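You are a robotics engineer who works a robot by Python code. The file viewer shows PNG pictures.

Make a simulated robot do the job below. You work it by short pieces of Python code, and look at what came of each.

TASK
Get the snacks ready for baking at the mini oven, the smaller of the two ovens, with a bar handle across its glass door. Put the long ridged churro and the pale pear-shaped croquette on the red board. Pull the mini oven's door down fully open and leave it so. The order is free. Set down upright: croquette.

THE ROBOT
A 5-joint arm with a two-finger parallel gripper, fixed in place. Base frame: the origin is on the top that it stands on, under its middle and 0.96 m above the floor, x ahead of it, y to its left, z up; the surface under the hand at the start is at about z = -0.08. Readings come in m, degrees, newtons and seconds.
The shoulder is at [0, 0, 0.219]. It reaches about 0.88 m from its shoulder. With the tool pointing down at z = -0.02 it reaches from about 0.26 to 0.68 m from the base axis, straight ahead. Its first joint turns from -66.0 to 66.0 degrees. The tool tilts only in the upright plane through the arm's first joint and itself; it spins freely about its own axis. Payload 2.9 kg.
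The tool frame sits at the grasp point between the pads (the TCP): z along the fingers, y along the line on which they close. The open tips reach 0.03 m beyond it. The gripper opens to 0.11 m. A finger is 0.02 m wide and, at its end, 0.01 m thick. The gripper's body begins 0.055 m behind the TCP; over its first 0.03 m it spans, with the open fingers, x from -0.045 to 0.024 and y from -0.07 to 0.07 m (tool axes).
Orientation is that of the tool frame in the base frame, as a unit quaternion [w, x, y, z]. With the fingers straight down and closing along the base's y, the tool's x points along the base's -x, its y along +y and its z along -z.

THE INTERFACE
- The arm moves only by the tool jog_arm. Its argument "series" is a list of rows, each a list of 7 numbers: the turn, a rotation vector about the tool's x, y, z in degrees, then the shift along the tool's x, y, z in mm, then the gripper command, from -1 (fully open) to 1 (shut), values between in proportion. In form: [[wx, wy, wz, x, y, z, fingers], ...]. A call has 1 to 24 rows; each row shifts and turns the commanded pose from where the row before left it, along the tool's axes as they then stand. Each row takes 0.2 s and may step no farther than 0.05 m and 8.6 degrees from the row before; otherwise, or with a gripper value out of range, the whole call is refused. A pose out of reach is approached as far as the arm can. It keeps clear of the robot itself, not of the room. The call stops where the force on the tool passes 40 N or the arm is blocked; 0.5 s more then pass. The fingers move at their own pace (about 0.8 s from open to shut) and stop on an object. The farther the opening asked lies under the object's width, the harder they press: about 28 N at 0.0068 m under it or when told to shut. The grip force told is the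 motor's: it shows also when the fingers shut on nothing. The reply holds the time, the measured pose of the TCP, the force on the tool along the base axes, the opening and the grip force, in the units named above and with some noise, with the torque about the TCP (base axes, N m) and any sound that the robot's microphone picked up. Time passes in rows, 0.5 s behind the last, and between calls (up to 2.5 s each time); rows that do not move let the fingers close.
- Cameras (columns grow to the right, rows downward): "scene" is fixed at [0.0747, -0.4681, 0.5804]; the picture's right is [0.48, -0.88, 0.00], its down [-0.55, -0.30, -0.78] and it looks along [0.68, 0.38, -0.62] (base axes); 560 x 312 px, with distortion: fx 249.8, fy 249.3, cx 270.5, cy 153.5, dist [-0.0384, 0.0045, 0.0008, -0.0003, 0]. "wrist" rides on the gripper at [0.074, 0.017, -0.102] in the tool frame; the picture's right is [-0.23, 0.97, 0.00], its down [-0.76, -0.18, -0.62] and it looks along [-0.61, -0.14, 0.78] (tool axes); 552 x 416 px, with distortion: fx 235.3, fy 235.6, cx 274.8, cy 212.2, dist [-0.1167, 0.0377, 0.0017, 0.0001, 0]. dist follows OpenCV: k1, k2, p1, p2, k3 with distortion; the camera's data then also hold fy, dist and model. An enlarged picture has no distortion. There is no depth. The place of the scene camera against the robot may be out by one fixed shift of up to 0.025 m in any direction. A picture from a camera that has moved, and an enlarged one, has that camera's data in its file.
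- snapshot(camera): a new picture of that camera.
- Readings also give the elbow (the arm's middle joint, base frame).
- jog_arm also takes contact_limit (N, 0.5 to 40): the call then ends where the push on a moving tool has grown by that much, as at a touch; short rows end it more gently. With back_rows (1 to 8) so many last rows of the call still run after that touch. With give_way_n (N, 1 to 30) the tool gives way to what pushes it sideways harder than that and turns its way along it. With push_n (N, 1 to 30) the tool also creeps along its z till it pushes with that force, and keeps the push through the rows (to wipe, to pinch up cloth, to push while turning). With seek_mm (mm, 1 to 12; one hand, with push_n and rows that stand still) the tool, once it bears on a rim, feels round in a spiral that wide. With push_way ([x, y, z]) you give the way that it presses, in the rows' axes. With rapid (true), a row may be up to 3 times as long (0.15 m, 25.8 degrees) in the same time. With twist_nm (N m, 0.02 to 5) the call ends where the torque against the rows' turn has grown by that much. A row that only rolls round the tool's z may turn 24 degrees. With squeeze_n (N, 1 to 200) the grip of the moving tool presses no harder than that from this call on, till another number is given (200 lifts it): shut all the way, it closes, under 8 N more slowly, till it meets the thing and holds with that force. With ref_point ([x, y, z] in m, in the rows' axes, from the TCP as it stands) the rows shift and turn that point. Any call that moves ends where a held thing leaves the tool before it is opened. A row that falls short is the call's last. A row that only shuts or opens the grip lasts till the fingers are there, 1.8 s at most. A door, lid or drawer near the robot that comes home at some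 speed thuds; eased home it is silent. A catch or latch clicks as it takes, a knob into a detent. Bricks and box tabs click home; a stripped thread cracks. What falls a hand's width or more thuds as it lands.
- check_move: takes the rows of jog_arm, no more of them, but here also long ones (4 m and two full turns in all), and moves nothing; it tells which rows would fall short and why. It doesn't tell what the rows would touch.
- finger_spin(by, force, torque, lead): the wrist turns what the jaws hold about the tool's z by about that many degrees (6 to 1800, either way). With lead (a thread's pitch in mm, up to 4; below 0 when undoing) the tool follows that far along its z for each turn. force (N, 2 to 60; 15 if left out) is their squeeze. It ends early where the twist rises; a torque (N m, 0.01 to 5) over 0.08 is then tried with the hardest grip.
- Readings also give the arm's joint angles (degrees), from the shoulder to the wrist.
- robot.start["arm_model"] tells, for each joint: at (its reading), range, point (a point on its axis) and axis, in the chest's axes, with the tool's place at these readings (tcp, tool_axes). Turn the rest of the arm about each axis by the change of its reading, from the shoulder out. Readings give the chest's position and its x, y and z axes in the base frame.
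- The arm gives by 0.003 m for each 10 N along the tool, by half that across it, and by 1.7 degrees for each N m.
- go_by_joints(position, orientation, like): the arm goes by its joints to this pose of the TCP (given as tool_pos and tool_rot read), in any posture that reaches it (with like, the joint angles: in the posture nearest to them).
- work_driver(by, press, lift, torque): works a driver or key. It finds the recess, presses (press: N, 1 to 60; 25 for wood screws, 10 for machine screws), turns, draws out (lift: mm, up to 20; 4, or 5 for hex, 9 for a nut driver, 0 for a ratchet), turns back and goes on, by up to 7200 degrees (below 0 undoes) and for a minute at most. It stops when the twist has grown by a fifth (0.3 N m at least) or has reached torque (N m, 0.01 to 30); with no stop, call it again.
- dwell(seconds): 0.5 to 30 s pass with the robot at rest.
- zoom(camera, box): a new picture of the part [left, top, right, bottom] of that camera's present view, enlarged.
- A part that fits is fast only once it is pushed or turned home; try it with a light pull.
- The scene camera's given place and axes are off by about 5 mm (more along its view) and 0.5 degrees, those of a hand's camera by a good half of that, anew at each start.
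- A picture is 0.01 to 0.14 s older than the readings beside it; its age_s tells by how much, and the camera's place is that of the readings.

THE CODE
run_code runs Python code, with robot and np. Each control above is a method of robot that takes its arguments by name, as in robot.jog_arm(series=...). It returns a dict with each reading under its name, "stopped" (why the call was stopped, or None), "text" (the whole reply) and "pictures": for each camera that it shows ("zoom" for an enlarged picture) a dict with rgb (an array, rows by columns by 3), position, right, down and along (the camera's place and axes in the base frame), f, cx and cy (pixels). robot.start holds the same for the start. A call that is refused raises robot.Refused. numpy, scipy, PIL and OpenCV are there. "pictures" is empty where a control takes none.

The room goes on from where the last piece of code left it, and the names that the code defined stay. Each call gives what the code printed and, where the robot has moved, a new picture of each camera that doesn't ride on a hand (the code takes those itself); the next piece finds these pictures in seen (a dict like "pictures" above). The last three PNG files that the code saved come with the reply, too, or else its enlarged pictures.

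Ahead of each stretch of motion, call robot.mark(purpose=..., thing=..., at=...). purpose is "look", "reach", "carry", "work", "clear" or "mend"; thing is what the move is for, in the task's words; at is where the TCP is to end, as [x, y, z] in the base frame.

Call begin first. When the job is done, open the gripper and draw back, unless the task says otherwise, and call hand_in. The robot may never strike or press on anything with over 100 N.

Request:
begin()

```text
The code runs in /workdir/runs/start0.
clock: 0.0
tool_pos: [0.3874, -0.0575, 0.4199]
tool_rot: [0.0, 0.001, 1.0, 0.0]
contact_force: [-0.1, -0.1, 0.9]
moment: [-0.01, -0.02, -0.01]
finger_gap: 0.1102
finger_force: 0.1
joint angles: [8.4, 4.5, 0.0, 79.4, 0.0, 96.1, -8.4]
elbow: [0.0546, -0.0112, 0.557]
chest position: [0.0004, 0.0009, 0.2181]
chest axes: [[1.0, -0.0004, 0.0], [0.0004, 1.0, 0.0], [0.0, 0.0, 1.0]]
at 0 s; pictures: scene
```

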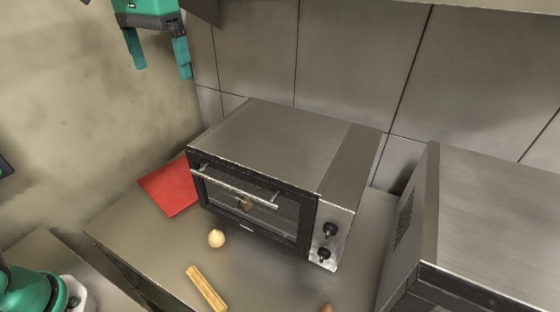

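```python
from PIL import Image
print(robot.start.keys())
print(robot.start['arm_model'])
def save(p,name,s=1):
    im=Image.fromarray(p['rgb'])
    if s!=1: im=im.resize((int(im.width*s),int(im.height*s)),Image.LANCZOS)
    im.save(name)
r=robot.snapshot(camera='wrist'); w0=r['pictures']['wrist']; save(w0,'w0.png',2)
print({k:v for k,v in w0.items() if k!='rgb'})
r=robot.snapshot(camera='scene'); s0=r['pictures']['scene']; save(s0,'s0.png',2.5)
print({k:v for k,v in s0.items() if k!='rgb'})
r=robot.zoom(camera='scene',box=[120,130,360,312]); z0=r['pictures']['zoom']; save(z0,'z0.png')
print({k:v for k,v in z0.items() if k!='rgb'},z0['rgb'].shape)
```

```text
dict_keys(['stopped', 'text', 'clock', 'tool_pos', 'tool_rot', 'contact_force', 'moment', 'finger_gap', 'finger_force', 'joint angles', 'elbow', 'chest position', 'chest axes', 'pictures', 'arm_model'])
{'at': [8.42, 4.51, 0.0, 79.37, 0.0, 96.12, -8.39], 'range': [[-64.0, 64.0], [-84.0, 118.0], [0.0, 0.0], [2.0, 147.0], [0.0, 0.0], [-107.0, 124.0], [-172.0, 172.0]], 'point': [[0.0, 0.0, -0.119], [0.0, 0.0, 0.0], [0.0079, -0.0012, 0.1017], [0.0551, -0.0082, 0.3367], [0.1591, -0.0235, 0.3772], [0.3865, -0.0572, 0.4019], [0.3865, -0.0572, 0.3359]], 'axis': [[0.0, 0.0, -1.0], [0.1464, 0.9892, 0.0], [0.0, 0.0, 0.0], [0.1464, 0.9892, 0.0], [0.0, 0.0, 0.0], [0.1464, 0.9892, 0.0], [0.0001, 0.0, -1.0]], 'slides': [False, False, False, False, False, False, False], 'tcp': [0.3865, -0.0572, 0.2009], 'tool_axes': [[-1.0, 0.0005, -0.0001], [0.0005, 1.0, 0.0], [0.0001, 0.0, -1.0]]}
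{'position': array([ 0.313 , -0.0408,  0.5226]), 'right': array([ 0.2294,  0.9733, -0.    ]), 'down': array([ 0.7602, -0.1792,  0.6246]), 'along': array([ 0.6078, -0.1433, -0.781 ]), 'f': 235.3, 'cx': 274.8, 'cy': 212.2, 'fy': 235.6, 'dist': array([-1.167e-01,  3.770e-02,  1.700e-03,  1.000e-04,  0.000e+00]), 'model': 'radial', 'age_s': 0.048}
{'position': array([ 0.0747, -0.4681,  0.5804]), 'right': array([ 0.4806, -0.877 ,  0.    ]), 'down': array([-0.5481, -0.3003, -0.7806]), 'along': array([ 0.6846,  0.3752, -0.625 ]), 'f': 249.8, 'cx': 270.5, 'cy': 153.5, 'fy': 249.3, 'dist': array([-0.0384,  0.0045,  0.0008, -0.0003,  0.    ]), 'model': 'radial', 'age_s': 0.043}
{'position': array([ 0.0747, -0.4681,  0.5804]), 'right': array([ 0.4806, -0.877 ,  0.    ]), 'down': array([-0.5481, -0.3003, -0.7806]), 'along': array([ 0.6846,  0.3752, -0.625 ]), 'f': 416.6, 'cx': 332.7, 'cy': 39.8, 'age_s': 0.043} (312, 560, 3)
at 0 s; pictures: w0.png, s0.png, z0.png
```

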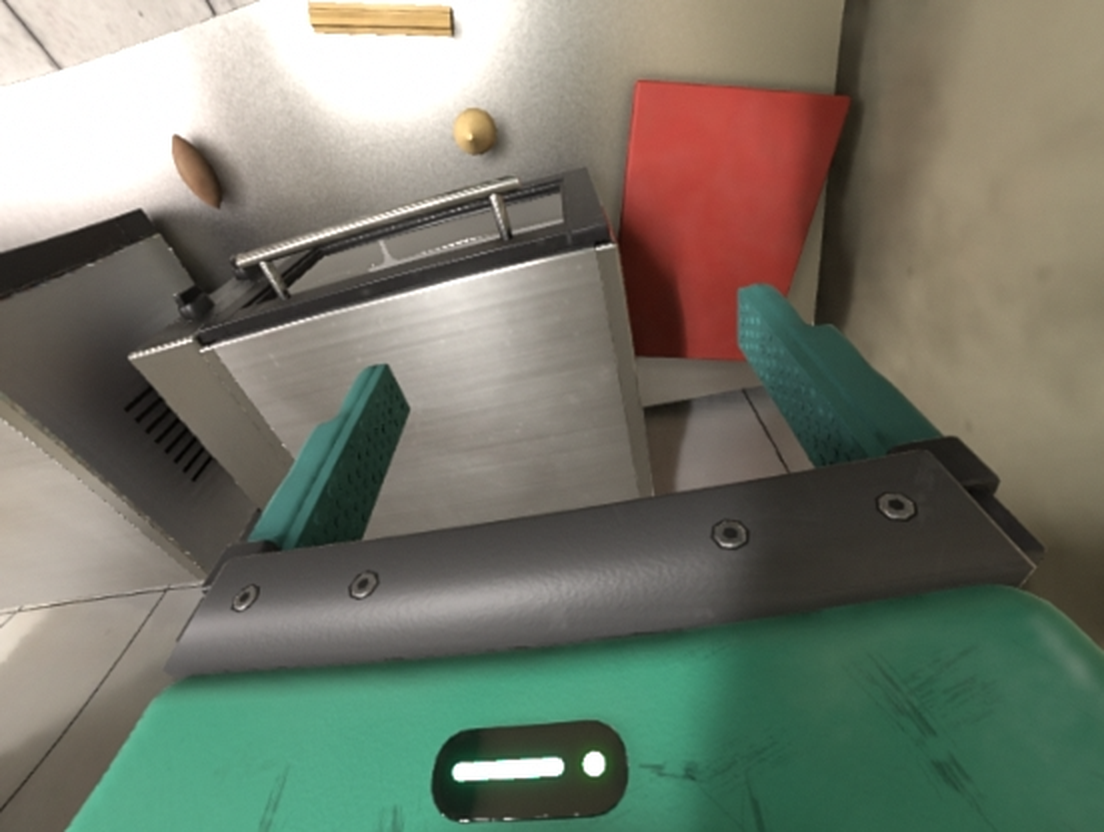

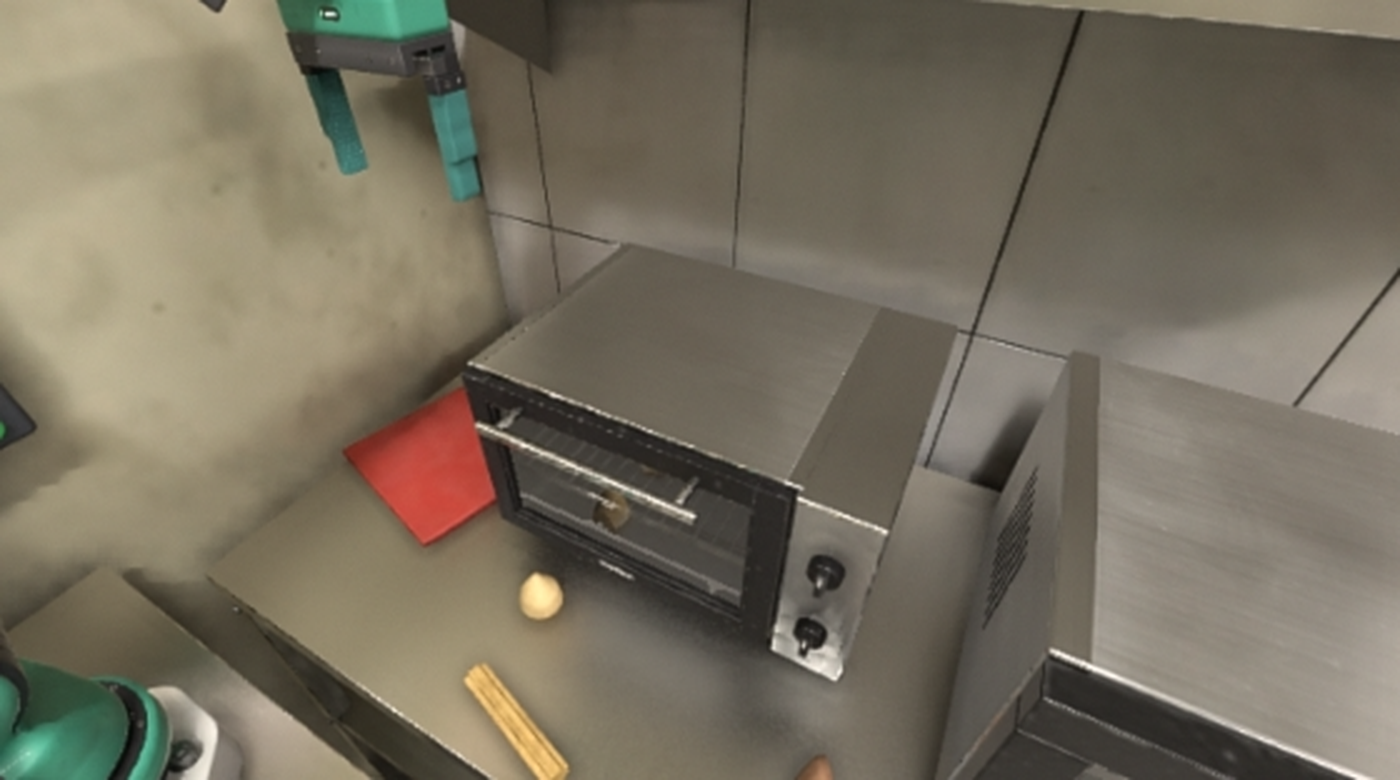

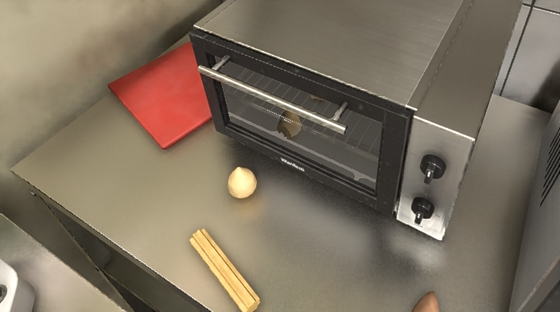

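```python
import cv2
from scipy.spatial.transform import Rotation as Rot
def ray(p,u,v):
    f=p['f']; fy=p.get('fy',f)
    if 'dist' in p:
        K=np.array([[f,0,p['cx']],[0,fy,p['cy']],[0,0,1]])
        x,y=cv2.undistortPointsIter(np.array([[[u,v]]],float),K,np.array(p['dist'],float),None,None,(3,100,1e-9))[0,0]
    else:
        x=(u-p['cx'])/f;y=(v-p['cy'])/fy
    d=x*np.array(p['right'])+y*np.array(p['down'])+np.array(p['along'])
    return np.array(p['position']),d/np.linalg.norm(d)
def onz(p,u,v,z):
    o,d=ray(p,u,v); return o+d*(z-o[2])/d[2]
def tri(*obs):
    A=np.zeros((3,3));b=np.zeros(3);rs=[]
    for p,u,v in obs:
        o,d=ray(p,u,v);M=np.eye(3)-np.outer(d,d);A+=M;b+=M@o;rs.append((o,M))
    X=np.linalg.solve(A,b)
    return X,[round(float(np.linalg.norm(M@(X-o))),4) for o,M in rs]
def proj(p,X):
    X=np.atleast_2d(np.array(X,float))-p['position']
    c=np.stack([X@p['right'],X@p['down'],X@p['along']],1)
    f=p['f']; fy=p.get('fy',f)
    K=np.array([[f,0,p['cx']],[0,fy,p['cy']],[0,0,1]])
    return cv2.projectPoints(c,np.zeros(3),np.zeros(3),K,np.array(p.get('dist',np.zeros(5)),float))[0][:,0]
def zoom(cam,box,name,s=2):
    p=robot.zoom(camera=cam,box=box)['pictures']['zoom']; save(p,name,s); print(name,p['rgb'].shape,p['f'],p['cx'],p['cy']); return p
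np.set_printoptions(precision=4,suppress=True)
zs1=zoom('scene',[150,220,315,312],'a.png')
zs2=zoom('scene',[170,130,335,222],'b.png')
zw1=zoom('wrist',[130,0,280,113],'c.png')
```

```text
a.png (312, 560, 3) 815.8 407.2 -218.2
b.png (312, 560, 3) 838.2 341.1 79.6
c.png (417, 552, 3) 738.2 517.7 735.2
at 0 s; pictures: a.png, b.png, c.png
```

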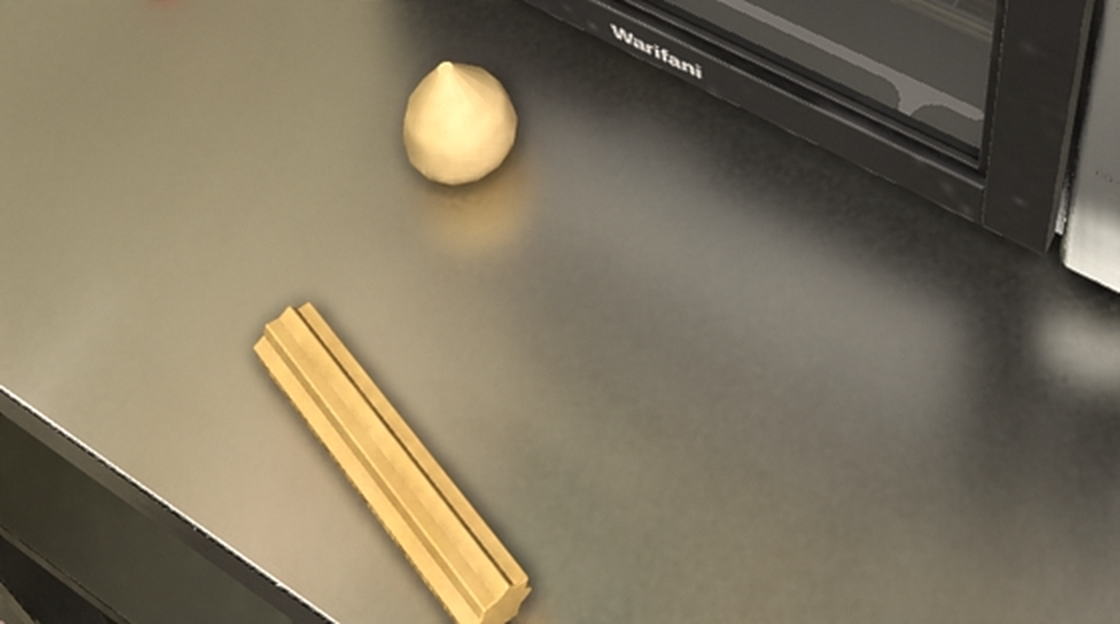

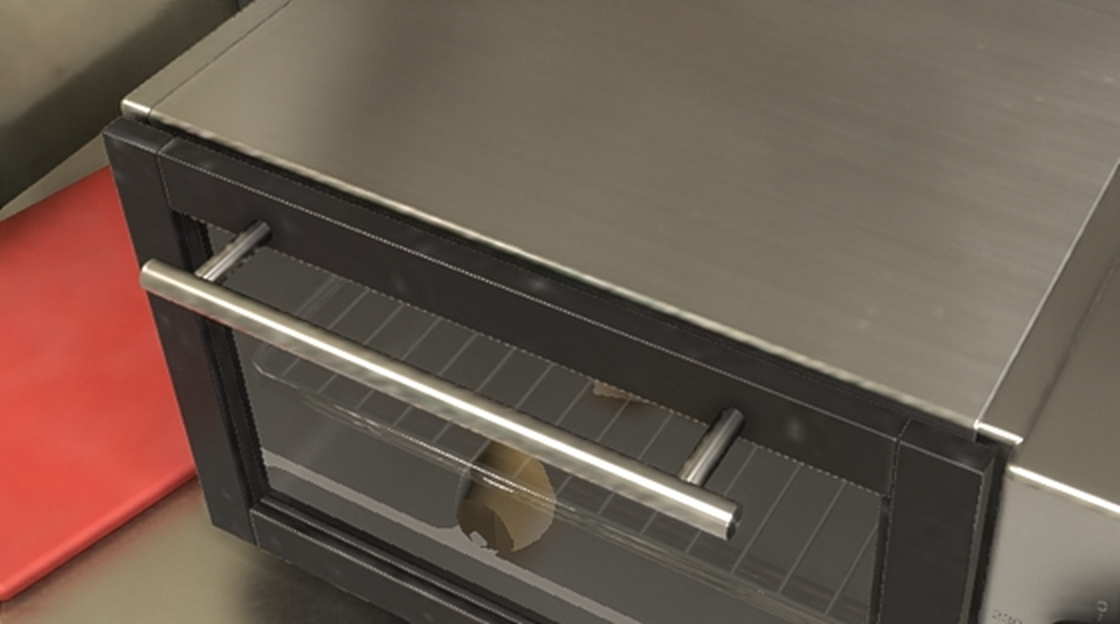

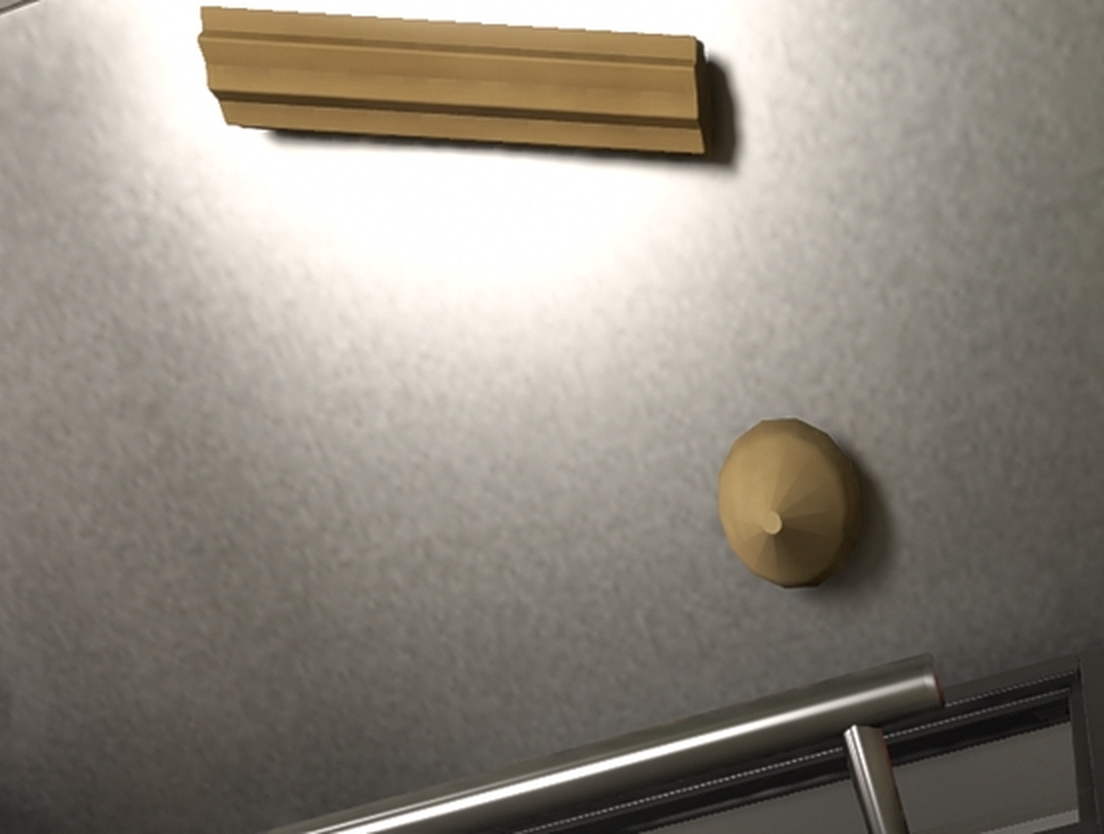

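```python
zw2=zoom('wrist',[50,70,220,198],'a.png')
zw3=zoom('wrist',[230,30,440,190],'b.png')
zs3=zoom('scene',[125,140,290,232],'c.png')
```

```text
a.png (417, 552, 3) 674.6 710.2 454.4
b.png (417, 552, 3) 549.9 119.8 469.2
c.png (312, 560, 3) 831.9 493.2 45.9
at 0 s; pictures: a.png, b.png, c.png
```

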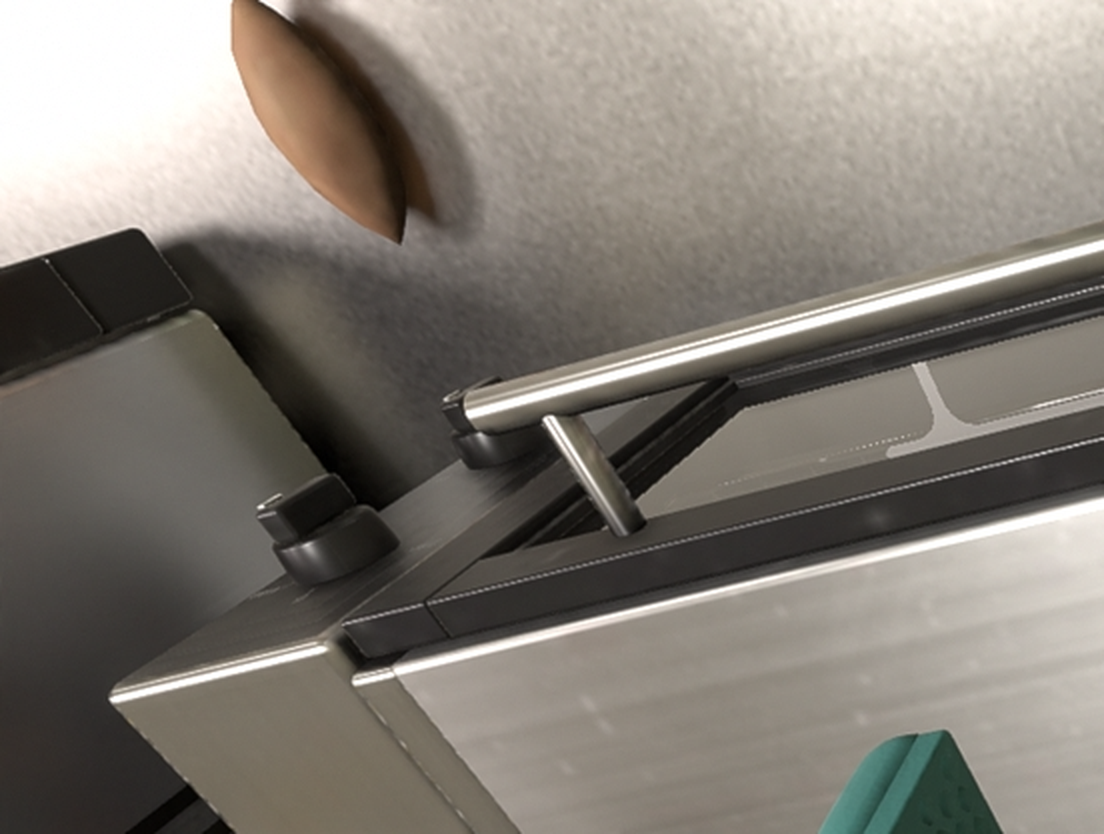

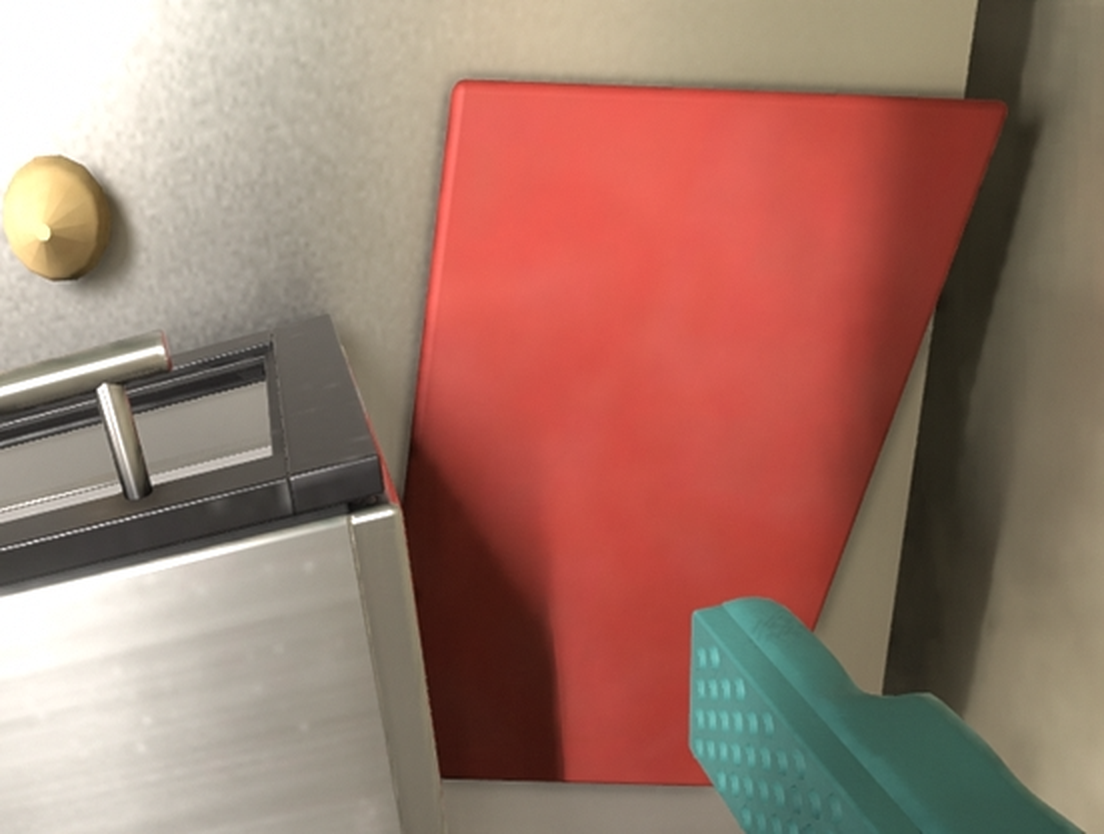

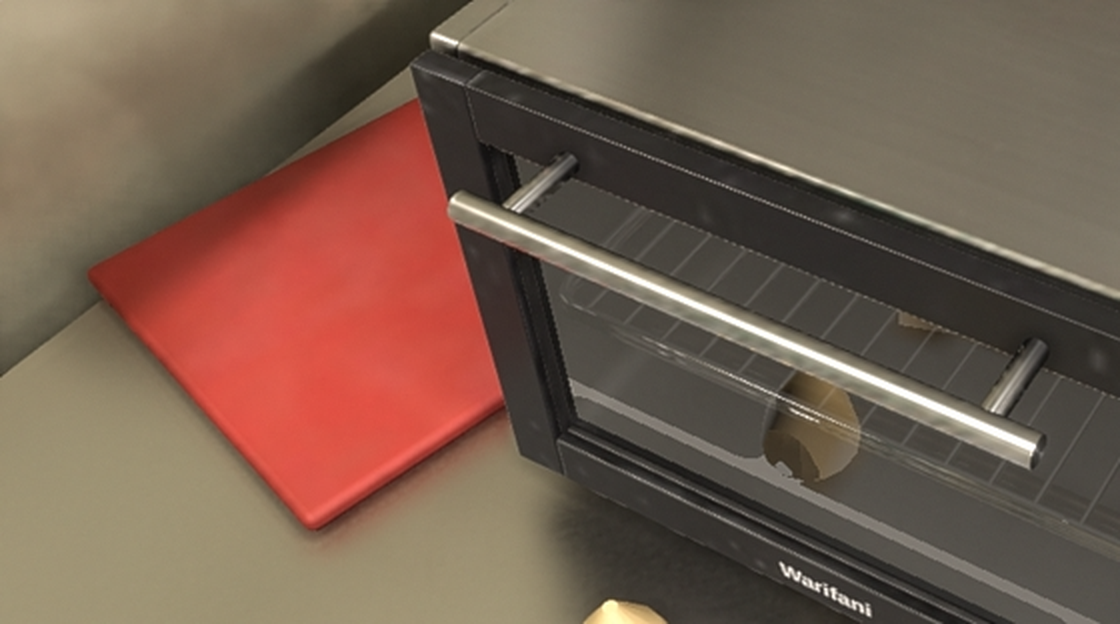

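```python
def o(p,U,V,s=2): return (p,(U+.5)/s-.5,(V+.5)/s-.5)
M={
'croq_tip':[o(zs1,446,65),o(zw1,772,523)],
'churro_L_top':[o(zs1,277,318),o(zw1,697,88)],
'churro_R_top':[o(zs1,499,601),o(zw1,207,63)],
'bar_L':[o(zs2,146,274),o(zw3,165,350)],
'bar_R':[o(zs2,733,523),o(zw2,469,412)],
'postL_base':[o(zs2,264,232),o(zw3,138,492)],
'postR_base':[o(zs2,735,419),o(zw2,630,526)],
'door_TL_front':[o(zs2,104,133),o(zw3,378,459)],
'door_TR_front':[o(zs2,992,470),o(zw2,343,625)],
'door_TL_seam':[o(zs2,158,153),o(zw3,289,478)],
'door_TR_seam':[o(zs2,899,439),o(zw2,426,602)],
'door_BL':[o(zs3,520,455),o(zw3,329,315)],
'door_BL_seam':[o(zs3,561,473),o(zw3,272,331)],
'board_near':[o(zs3,312,524),o(zw3,457,84)],
'board_left':[o(zs3,89,273),o(zw3,1005,103)],
'top_FL':[o(zs2,123,101),o(zw3,397,512)],
}
for k,v in M.items(): print(k,*tri(*v))
print('tips',proj(s0,[[0.3874,-0.0575+0.06,0.39],[0.3874,-0.0575-0.06,0.39]])*2.5)
print('tipsw',proj(w0,[[0.3874,-0.0575+0.055,0.39],[0.3874,-0.0575-0.055,0.39]])*2)
```

```text
croq_tip [ 0.3522 -0.1348 -0.0156] [0.0038, 0.0038]
churro_L_top [ 0.2488 -0.1266 -0.0573] [0.0028, 0.0028]
churro_R_top [ 0.2113 -0.2632 -0.063 ] [0.0034, 0.0034]
bar_L [ 0.3744 -0.0784  0.1652] [0.0023, 0.0023]
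bar_R [ 0.3761 -0.3172  0.1611] [0.0044, 0.0044]
postL_base [ 0.4133 -0.0987  0.1627] [0.0041, 0.0041]
postR_base [ 0.4158 -0.2966  0.1587] [0.0056, 0.0056]
door_TL_front [ 0.4143 -0.0238  0.1823] [0.003, 0.003]
door_TR_front [ 0.4199 -0.3833  0.1753] [0.0069, 0.0069]
door_TL_seam [ 0.4142 -0.0507  0.1822] [0.0037, 0.0037]
door_TR_seam [ 0.4179 -0.3534  0.1765] [0.006, 0.006]
door_BL [ 0.4149 -0.0235 -0.0538] [0.0032, 0.0032]
door_BL_seam [ 0.4143 -0.0503 -0.0503] [0.0028, 0.0028]
board_near [ 0.3445  0.0454 -0.0683] [0.003, 0.003]
board_left [ 0.4025  0.2682 -0.059 ] [0.0021, 0.0021]
top_FL [ 0.4292 -0.0208  0.1868] [0.003, 0.003]
tips [[359.0287 186.0316]
 [466.4909 213.3452]]
tipsw [[724.1139 318.0512]
 [395.731  385.2896]]
at 0 s; pictures: none, as the robot has not moved
```

```python
zs4=zoom('scene',[70,0,240,95],'a.png')
zw4=zoom('wrist',[110,110,480,300],'b.png')
zs5=zoom('scene',[0,200,200,312],'c.png')
tcp=np.array(robot.start['tool_pos'])
for sy in (1,-1):
  for yy in (0.055,0.065):
    for xx in (-0.01,0.01):
        X=tcp+[xx,sy*yy,-0.03]
        print(sy,yy,xx,proj(zs4,X)*2,proj(zw4,X)*2)
```

```text
a.png (312, 560, 3) 769.0 647.6 492.7
b.png (417, 552, 3) 323.5 243.6 220.4
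c.png (312, 560, 3) 647.0 740.8 -121.2
1 0.055 -0.01 [[488.2505 503.3391]] [[732.4924 248.5704]]
1 0.055 0.01 [[538.4413 483.4058]] [[732.4031 330.028 ]]
1 0.065 -0.01 [[467.5257 497.772 ]] [[781.4308 238.0088]]
1 0.065 0.01 [[517.9006 478.13  ]] [[777.3215 321.1224]]
-1 0.055 -0.01 [[738.5517 570.5749]] [[254.6511 351.6948]]
-1 0.055 0.01 [[785.8789 546.9592]] [[289.7291 417.7928]]
-1 0.065 -0.01 [[763.5532 577.2908]] [[216.0462 360.0263]]
-1 0.065 0.01 [[810.5296 553.2907]] [[253.6387 424.9481]]
at 0 s; pictures: a.png, b.png, c.png
```

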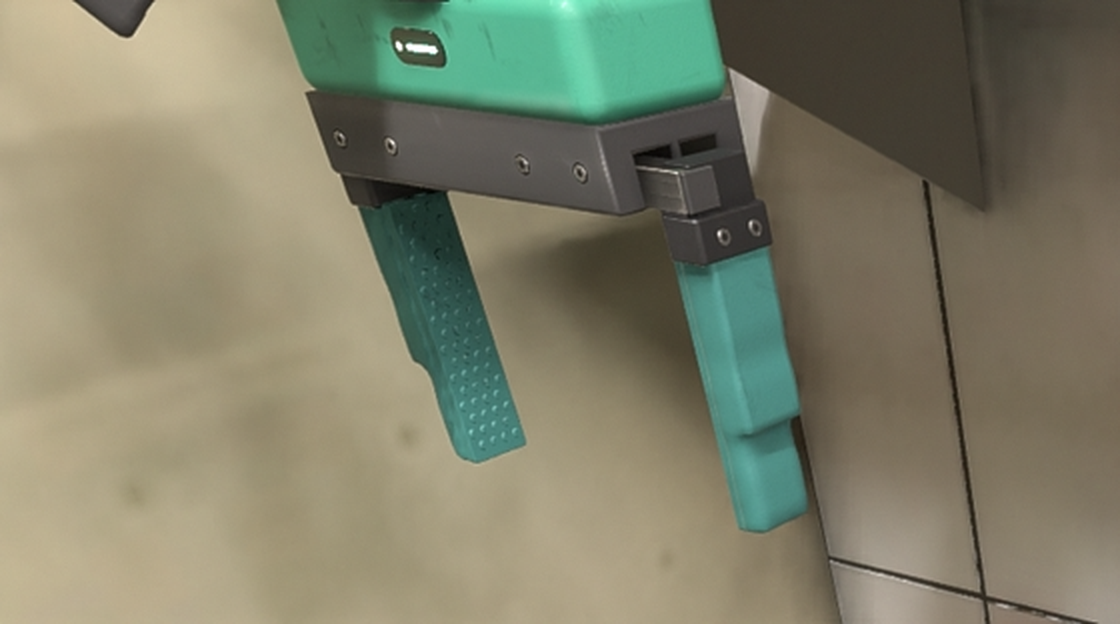

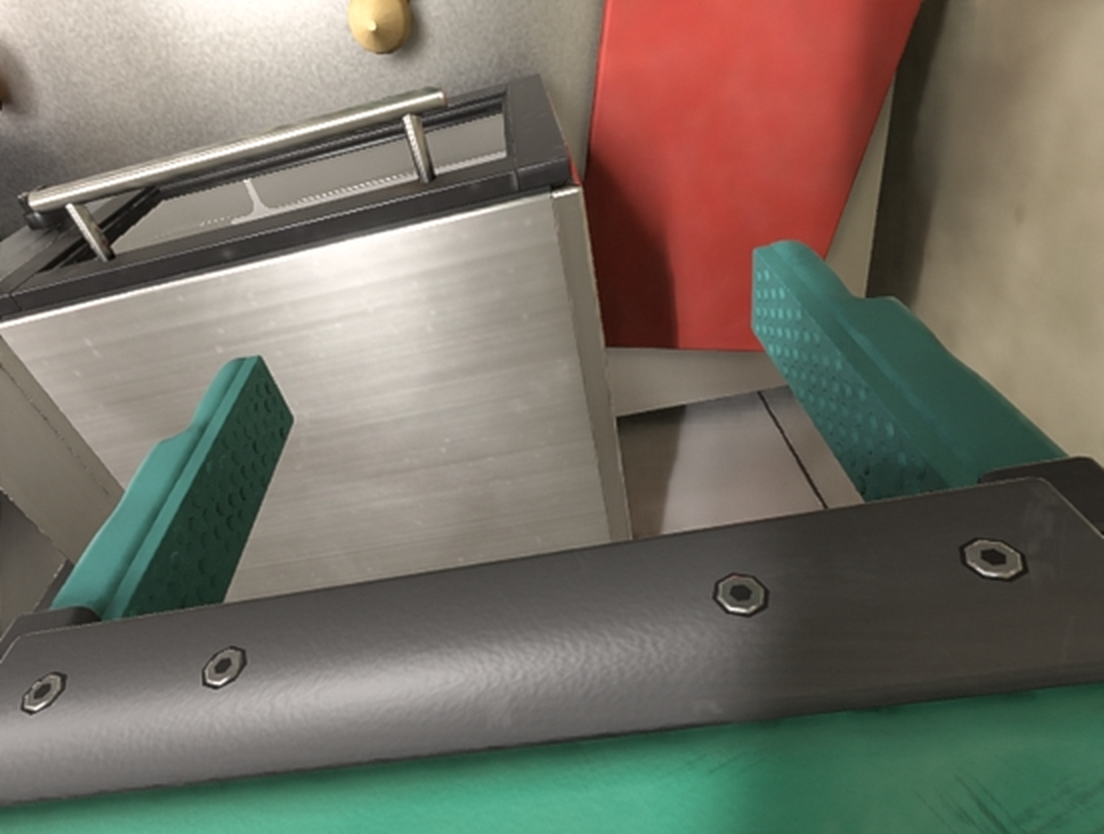

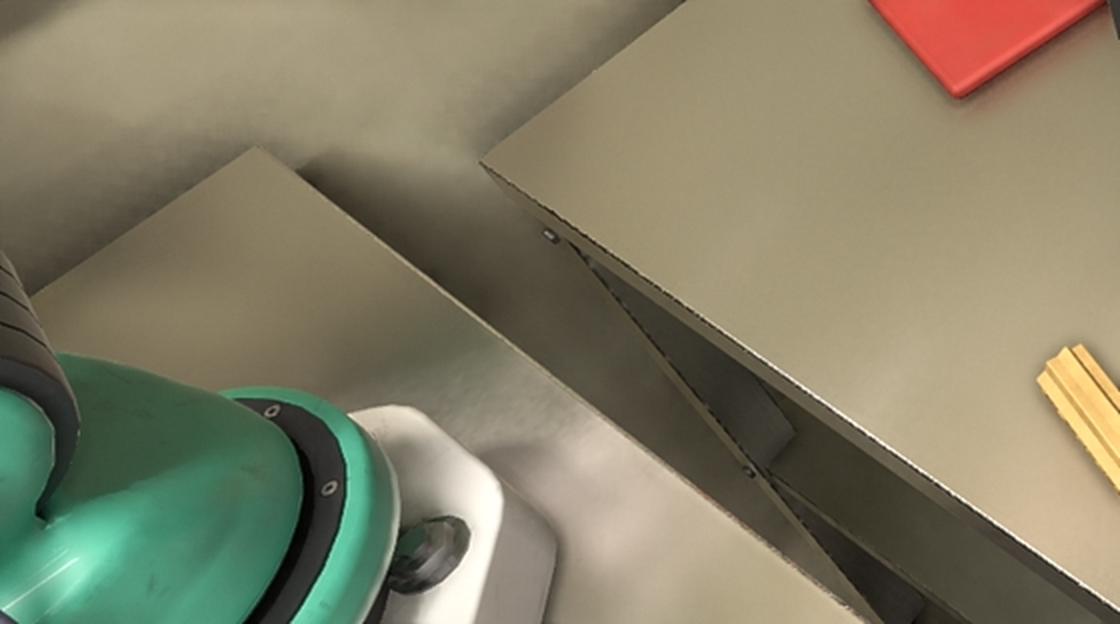

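```python
from scipy.optimize import least_squares
def q2R(q): return Rot.from_quat([q[1],q[2],q[3],q[0]]).as_matrix()
R0=q2R(robot.start['tool_rot']); P0=np.array(robot.start['tool_pos'])
def iswrist(p): return abs(p['position'][1]+0.4681)>1e-3 or abs(p['position'][2]-0.5804)>1e-3
def corr(p,c):
    q=dict(p); B=np.stack([p['right'],p['down'],p['along']],1)
    cc=c[6:12] if iswrist(p) else c[:6]
    q['position']=np.array(p['position'])+B@cc[:3]
    B2=B@Rot.from_rotvec(cc[3:]).as_matrix()
    q['right'],q['down'],q['along']=B2.T
    return q
print([ (z['position'],z['along']) for z in (w0,zw1,zw2,zw3,zw4)])
FING=[(o(zs4,477,463),(-1,1,0)),(o(zs4,526,445),(1,1,0)),(o(zs4,740,528),(-1,-1,0)),
      (o(zw4,753,250),(-1,1,0)),(o(zw4,753,329),(1,1,0)),(o(zw4,259,356),(-1,-1,0)),(o(zw4,294,419),(1,-1,0))]
def BA(M,cons):
    keys=list(M); X0=np.array([tri(*M[k])[0] for k in keys])
    def res(v):
        c=v[:12]; g=v[12:15]; X=dict(zip(keys,v[15:].reshape(-1,3))); r=[]
        r+=list(c[:3]/0.013)+list(c[3:6]/np.radians(.5))+list(c[6:9]/0.003)+list(c[9:12]/np.radians(.3))
        r+=[(g[0]-0.01)/0.0005,(g[1]-0.056)/0.002,(g[2]-0.03)/0.001]
        for k in keys:
            for p,u,vv in M[k]:
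                r+=list((proj(corr(p,c),X[k])[0]-[u,vv])/p['f']/0.002)
        for (p,u,vv),s in FING:
            r+=list((proj(corr(p,c),P0+[s[0]*g[0],s[1]*g[1],-g[2]])[0]-[u,vv])/p['f']/(0.005 if iswrist(p) else 0.002))
        r+=cons(X)
        return np.array(r)
    s=least_squares(res,np.r_[np.zeros(12),0.01,0.056,0.03,X0.ravel()],loss='soft_l1',x_scale=0.001)
    return s.x[:12],s.x[12:15],dict(zip(keys,s.x[15:].reshape(-1,3))),s.cost
def cons(X):
    r=[]
    for a,b in [('bar_L','bar_R'),('postL_base','postR_base'),('door_TL_front','door_TR_front'),('door_TL_seam','door_TR_seam'),('board_near','board_left'),('bar_L','postL_base'),('churro_L_top','churro_R_top')]:
        r.append((X[a][2]-X[b][2])/0.001)
    for a,b in [('door_TL_front','door_BL'),('door_TL_seam','door_BL_seam')]:
        r+=list((X[a][:2]-X[b][:2])/0.001)
    return r
C,g,X,cost=BA(M,cons)
print(C[:3],np.degrees(C[3:6]),C[6:9],np.degrees(C[9:]),g,cost)
for k in X: print(k,X[k])
```

```text
[(array([ 0.313 , -0.0408,  0.5226]), array([ 0.6078, -0.1433, -0.781 ])), (array([ 0.313 , -0.0408,  0.5226]), array([ 0.6078, -0.1433, -0.781 ])), (array([ 0.313 , -0.0408,  0.5226]), array([ 0.6078, -0.1433, -0.781 ])), (array([ 0.313 , -0.0408,  0.5226]), array([ 0.6078, -0.1433, -0.781 ])), (array([ 0.313 , -0.0408,  0.5226]), array([ 0.6078, -0.1433, -0.781 ]))]
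[-0.0016  0.0115  0.0077] [-0.0327 -0.069   0.3471] [-0.0023 -0.0006 -0.0005] [-0.1682 -0.0756 -0.041 ] [0.0098 0.0569 0.0299] 6.384774130854214
croq_tip [ 0.3495 -0.1373 -0.0219]
churro_L_top [ 0.246  -0.1292 -0.0631]
churro_R_top [ 0.2084 -0.2653 -0.0634]
bar_L [ 0.3735 -0.081   0.1553]
bar_R [ 0.3725 -0.3207  0.1559]
postL_base [ 0.4116 -0.1012  0.1545]
postR_base [ 0.4119 -0.2994  0.1542]
door_TL_front [ 0.4143 -0.0247  0.1713]
door_TR_front [ 0.4152 -0.3852  0.1712]
door_TL_seam [ 0.4135 -0.0521  0.172 ]
door_TR_seam [ 0.4137 -0.3559  0.1721]
door_BL [ 0.4141 -0.0247 -0.0635]
door_BL_seam [ 0.4134 -0.0521 -0.0592]
board_near [ 0.3428  0.0445 -0.0765]
board_left [ 0.404   0.2753 -0.0764]
top_FL [ 0.4298 -0.0215  0.1755]
at 0 s; pictures: none, as the robot has not moved
```

```python
def oz(ob,z): 
    p,u,v=ob; return onz(corr(p,C),u,v,z)
zt=-0.086
print('counter corner',oz(o(zs5,481,161),zt),oz(o(zs5,1115,608),zt),oz(o(zs5,686,2),zt))
print('counter left edge w',oz(o(zw3,976,2),zt),oz(o(zw3,884,690),zt))
print('counter front w',oz(o(w0,2,85),zt),oz(o(w0,245,2),zt))
print('stand',oz(o(zs5,256,146),0),oz(o(zs5,868,622),0))
print('board far',oz(o(zw3,442,779),-0.0765),oz(o(zw3,710,785),-0.0765),'right edge',oz(o(zw3,405,500),-0.0765),'left edge',oz(o(zw3,815,628),-0.0765))
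print('kibbeh',oz(o(w0,175,135),-0.07),oz(o(w0,220,207),-0.07))
print('big oven',oz(o(zw2,140,230),-0.07),oz(o(zw2,205,310),-0.07))
for U,V in [(201,7),(698,38),(704,153),(228,124)]: print('churro',oz(o(zw1,U,V),-0.074))
for U,V in [(719,495),(862,510),(783,418),(797,588)]: print('croq',oz(o(zw1,U,V),-0.063))
for U,V in [(404,128),(517,122),(455,185)]: print('croq s',oz(o(zs1,U,V),-0.063))
zs6=zoom('scene',[270,215,370,285],'a.png')
zs7=zoom('scene',[170,212,265,265],'b.png')
zs8=zoom('scene',[160,258,255,312],'c.png')
```

```text
counter corner [ 0.1803  0.2606 -0.086 ] [ 0.1797 -0.2195 -0.086 ] [ 0.3153  0.2632 -0.086 ]
counter left edge w [ 0.366   0.2618 -0.086 ] [ 0.6897  0.2641 -0.086 ]
counter front w [ 0.1795 -0.634  -0.086 ] [ 0.1779 -0.3317 -0.086 ]
stand [0.1163 0.2756 0.    ] [ 0.1168 -0.172   0.    ]
board far [ 0.6844 -0.002  -0.0765] [ 0.7273  0.1613 -0.0765] right edge [ 0.5104 -0.001  -0.0765] left edge [ 0.6343  0.2163 -0.0765]
kibbeh [ 0.2599 -0.4745 -0.07  ] [ 0.3425 -0.4729 -0.07  ]
big oven [ 0.317  -0.5737 -0.07  ] [ 0.3486 -0.572  -0.07  ]
churro [ 0.1957 -0.264  -0.074 ]
churro [ 0.2347 -0.1267 -0.074 ]
churro [ 0.2586 -0.1342 -0.074 ]
churro [ 0.2198 -0.2705 -0.074 ]
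croq [ 0.3407 -0.1588 -0.063 ]
croq [ 0.3556 -0.1138 -0.063 ]
croq [ 0.3258 -0.1312 -0.063 ]
croq [ 0.3721 -0.1424 -0.063 ]
croq s [ 0.3355 -0.1183 -0.063 ]
croq s [ 0.361  -0.1595 -0.063 ]
croq s [ 0.3247 -0.1545 -0.063 ]
a.png (312, 560, 3) 1082.1 62.0 -267.7
b.png (312, 560, 3) 1432.3 587.7 -336.7
c.png (312, 560, 3) 1372.3 632.6 -578.8
at 0 s; pictures: a.png, b.png, c.png
```

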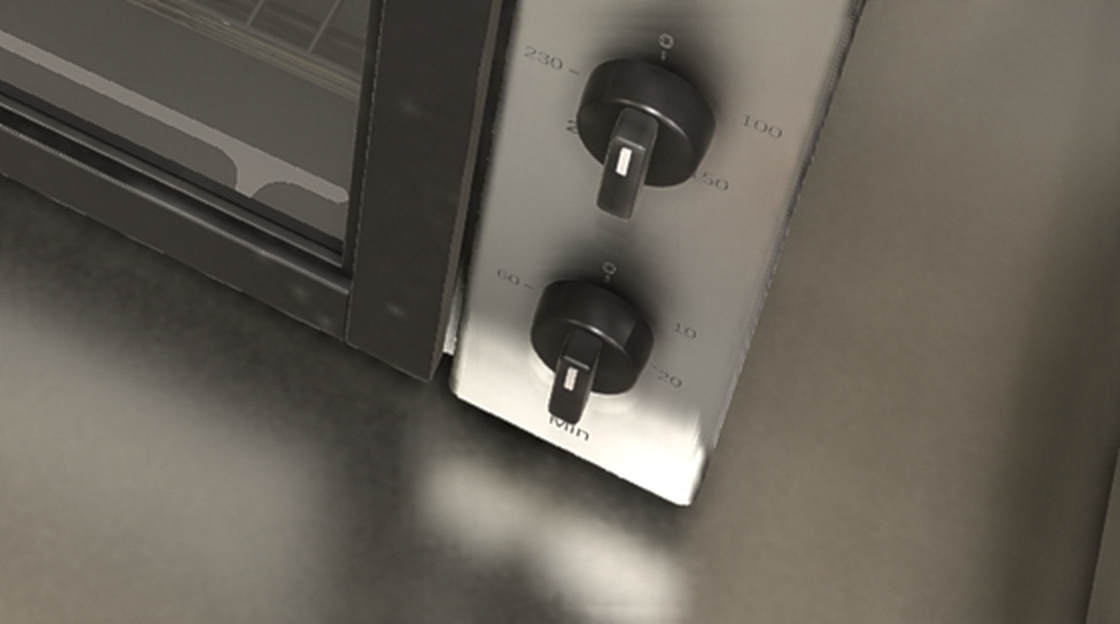

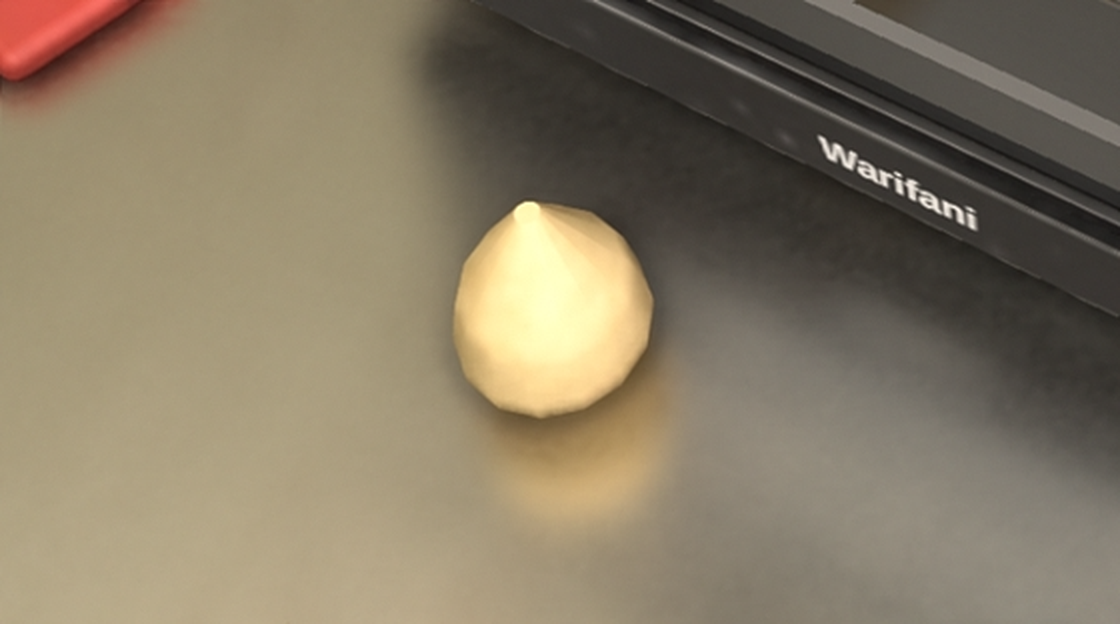

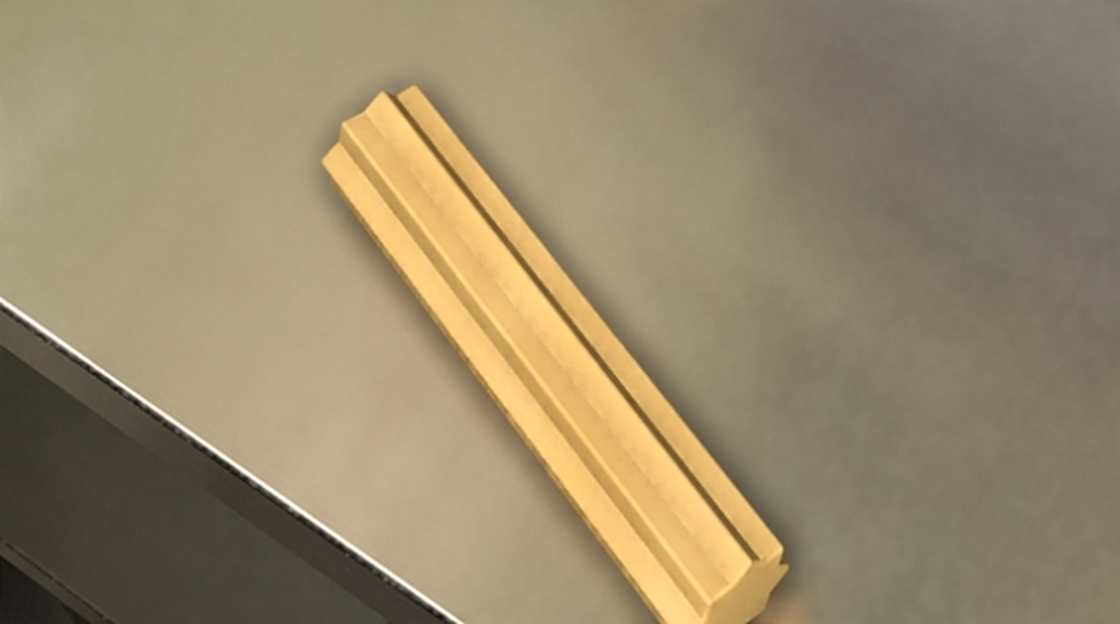

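```python
from scipy.interpolate import CubicSpline, PchipInterpolator
RD=np.diag([-1.,1,-1])
def Rz(a): return Rot.from_euler('z',a,degrees=True).as_matrix()
def Ry(a): return Rot.from_euler('y',a,degrees=True).as_matrix()
def poseR(s):
    az=np.degrees(np.arctan2(s[1],s[0]))
    return Rz(az)@Ry(-s[3])@Rz(s[4])@RD
def state_of(p,R):
    az=np.degrees(np.arctan2(p[1],p[0])); A=Rz(-az)@R
    t=np.degrees(np.arctan2(A[0,2],-A[2,2])); B=Ry(t)@A@RD
    return np.r_[p,t,np.degrees(np.arctan2(B[1,0],B[0,0]))]
def spin_perp(p,tilt,axis,near):
    # spin at which the closing line is square to axis
    A=poseR(np.r_[p,tilt,0]); y=np.cross(A[:,2],axis); y/=np.linalg.norm(y)
    R=np.stack([np.cross(y,A[:,2]),y,A[:,2]],1); s=state_of(p,R)[4]
    return s+180*np.round((near-s)/180)
def ik(s):
    r=np.hypot(s[0],s[1]); t=np.radians(s[3])
    w=np.array([r-0.201*np.sin(t),s[2]+0.201*np.cos(t)-0.219]); d=np.linalg.norm(w); L=0.3413
    inner=2*np.degrees(np.arcsin(min(1,d/2/L))); q4=79.37+110.4-inner
    q2=np.degrees(np.arctan2(w[0],w[1]))-(90-inner/2)-4.88
    return np.array([-np.degrees(np.arctan2(s[1],s[0])),q2,q4,180-s[3]-q2-q4,-s[4]])
last=robot.start
def cur(): return state_of(np.array(last['tool_pos']),q2R(last['tool_rot']))
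def gcmd(gap): return float(np.clip(1-2*gap/0.11,-1,1))
def path(wps,v=0.04,w=7.0,ramp=0.25,nmin=3):
    W=np.array(wps,float)
    d=np.maximum(np.linalg.norm(np.diff(W[:,:3],axis=0),axis=1),1e-4); t=np.r_[0,np.cumsum(d)]
    f=PchipInterpolator(t,W); tt=np.linspace(0,t[-1],400); S=f(tt)
    Rs=Rot.from_matrix([poseR(s) for s in S])
    c=np.maximum(np.linalg.norm(np.diff(S[:,:3],axis=0),axis=1)/v,np.degrees((Rs[:-1].inv()*Rs[1:]).magnitude())/w)
    c=np.r_[0,np.cumsum(c)]; n=max(nmin,int(np.ceil(c[-1]/(1-ramp))))
    u=np.linspace(0,1,1001); vel=np.minimum(1,np.minimum(u,1-u)/max(ramp,1e-6)); pos=np.cumsum(vel); pos/=pos[-1]
    return f(np.interp(np.interp(np.arange(1,n+1)/n,u,pos)*c[-1],c,tt))
def rows_of(S,grip,p=None,R=None):
    if p is None: p=np.array(last['tool_pos']); R=q2R(last['tool_rot'])
    G=np.broadcast_to(grip,len(S)); rows=[]
    for s,gv in zip(S,G):
        R2=poseR(s)
        rows.append([float(x) for x in np.r_[np.degrees(Rot.from_matrix(R.T@R2).as_rotvec()),R.T@(s[:3]-p)*1000,gv]])
        p,R=s[:3],R2
    return rows
def boxpts(lo,hi,n=5):
    return np.array(np.meshgrid(*[np.linspace(a,b,n) for a,b in zip(lo,hi)])).reshape(3,-1).T
def hand(gap):
    return {'fing':np.r_[boxpts([-.01,gap/2,-.055],[.01,gap/2+.015,.03]),boxpts([-.01,-gap/2-.015,-.055],[.01,-gap/2,.03])],
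     'body':boxpts([-.045,-.07,-.13],[.03,.07,-.055],8),'cam':boxpts([.05,-.01,-.135],[.1,.045,-.085]),'wrist':boxpts([-.045,-.055,-.25],[.045,.055,-.13],8)}
OBS={'oven':([.413,-.48,-.09],[.73,-.02,.18]),'bar':([.366,-.322,.148],[.413,-.08,.163]),'wall':([-1,.29,-1],[1,1,1]),'counter':([.18,-1,-.2],[.8,.263,-.086]),'stand':([-.3,-.5,-.2],[.117,.28,0]),'big':([.3,-1.2,-.09],[.8,-.56,.25])}
def clear(S,gap,obs=None):
    obs=obs or OBS; out={}
    for i,s in enumerate(S):
        R=poseR(s)
        for hn,H in hand(gap).items():
            Q=H@R.T+s[:3]
            for k,(lo,hi) in obs.items():
                d=np.linalg.norm(np.maximum(0,np.maximum(np.array(lo)-Q,Q-np.array(hi))),axis=1).min()
                if k not in out or d<out[k][0]: out[k]=(round(float(d),3),hn,i)
    return out
def go(S,grip,**kw):
    global last
    rows=rows_of(S,grip); last=robot.jog_arm(series=rows,**kw); print(last['text']); print('state',cur()); return last
cro=np.array([0.349,-0.137,-0.066]); TC=20; SC=8
tz=poseR(np.r_[cro,TC,SC])[:,2]
gC=np.r_[cro-0.019*tz,TC,SC]; preC=np.r_[gC[:3]-0.07*tz,TC,SC]
S=path([cur(),[0.305,-0.095,0.25,5,8],[0.285,-0.11,0.12,13,8],preC],v=0.045,ramp=0.2)
print(cur(),gC,preC,len(S)); print(np.array([ik(s) for s in S]).round(0)); print(clear(S,0.08),clear([gC],0.08))
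print(robot.check_move(series=rows_of(S,gcmd(0.08)))['text'])
print('visible',oz(o(zs3,416,100),-0.0765),oz(o(zs3,503,405),-0.0765))
oo,dd=ray(corr(s0,C),221,29); print('hood',oo+dd*(0.78-oo[0])/dd[0]); oo,dd=ray(corr(s0,C),195,84); print('corner',oo+dd*(0.78-oo[0])/dd[0]); print(oz(o(w0,645,407),zt),oz(o(w0,760,386),zt))
```

```text
[ 0.3874 -0.0575  0.4199  0.      8.3279] [ 0.343  -0.1346 -0.0481 20.      8.    ] [ 0.3207 -0.1259  0.0176 20.      8.    ] 13
[[  9.   4.  81.  95.  -8.]
 [ 10.   1.  88.  91.  -8.]
 [ 12.  -3.  97.  84.  -8.]
 [ 14.  -6. 107.  77.  -8.]
 [ 16.  -8. 115.  69.  -8.]
 [ 17.  -8. 123.  61.  -8.]
 [ 19.  -8. 130.  51.  -8.]
 [ 20.  -6. 136.  40.  -8.]
 [ 21.  -2. 142.  27.  -8.]
 [ 22.   6. 144.  15.  -8.]
 [ 22.  14. 144.   4.  -8.]
 [ 21.  20. 143.  -2.  -8.]
 [ 21.  22. 142.  -4.  -8.]]
{'oven': (0.052, 'body', 12), 'bar': (0.032, 'body', 12), 'wall': (0.279, 'body', 0), 'counter': (0.069, 'fing', 12), 'stand': (0.104, 'cam', 12), 'big': (0.364, 'body', 12)} {'oven': (0.029, 'body', 0), 'bar': (0.032, 'wrist', 0), 'wall': (0.331, 'wrist', 0), 'counter': (0.004, 'fing', 0), 'stand': (0.099, 'cam', 0), 'big': (0.355, 'body', 0)}
every row is in reach
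visible [ 0.6031  0.2261 -0.0765] [ 0.441   0.0136 -0.0765]
hood [0.78  0.105 0.379]
corner [0.78   0.2737 0.1537]
[ 0.7869  0.0018 -0.086 ] [ 0.7867  0.187  -0.086 ]
at 0 s; pictures: scene
```

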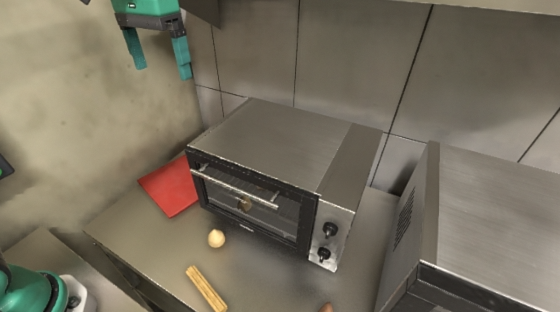

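```python
robot.mark(purpose='reach',thing='croquette',at=[float(x) for x in gC[:3]])
go(S,np.linspace(-1,gcmd(0.08),len(S)))
w1=robot.snapshot(camera='wrist')['pictures']['wrist']; save(w1,'a.png',2)
s1=robot.snapshot(camera='scene')['pictures']['scene']; save(s1,'b.png',2)
print(proj(corr(w1,C),[X['croq_tip'],cro])*2)
```

```text
clock: 3.0
tool_pos: [0.3188, -0.1251, 0.0189]
tool_rot: [0.166, 0.116, 0.978, -0.044]
contact_force: [0.4, 0.2, -0.6]
moment: [0.01, 0.02, -0.02]
finger_gap: 0.08
finger_force: 0.0
joint angles: [21.3, 21.3, 0.0, 142.2, 0.0, -3.3, -7.8]
elbow: [0.1422, -0.055, 0.5229]
joints allow a turn about the tool's z of: [180.0, -160.0]
chest position: [0.0004, 0.0009, 0.2181]
chest axes: [[1.0, 0.0, 0.0], [0.0, 1.0, 0.0], [0.0, 0.0, 1.0]]
state [ 0.3188 -0.1251  0.0189 19.7827  7.9079]
[[560.1581 362.777 ]
 [556.0797 281.5222]]
at 3 s; pictures: scene, a.png, b.png
```

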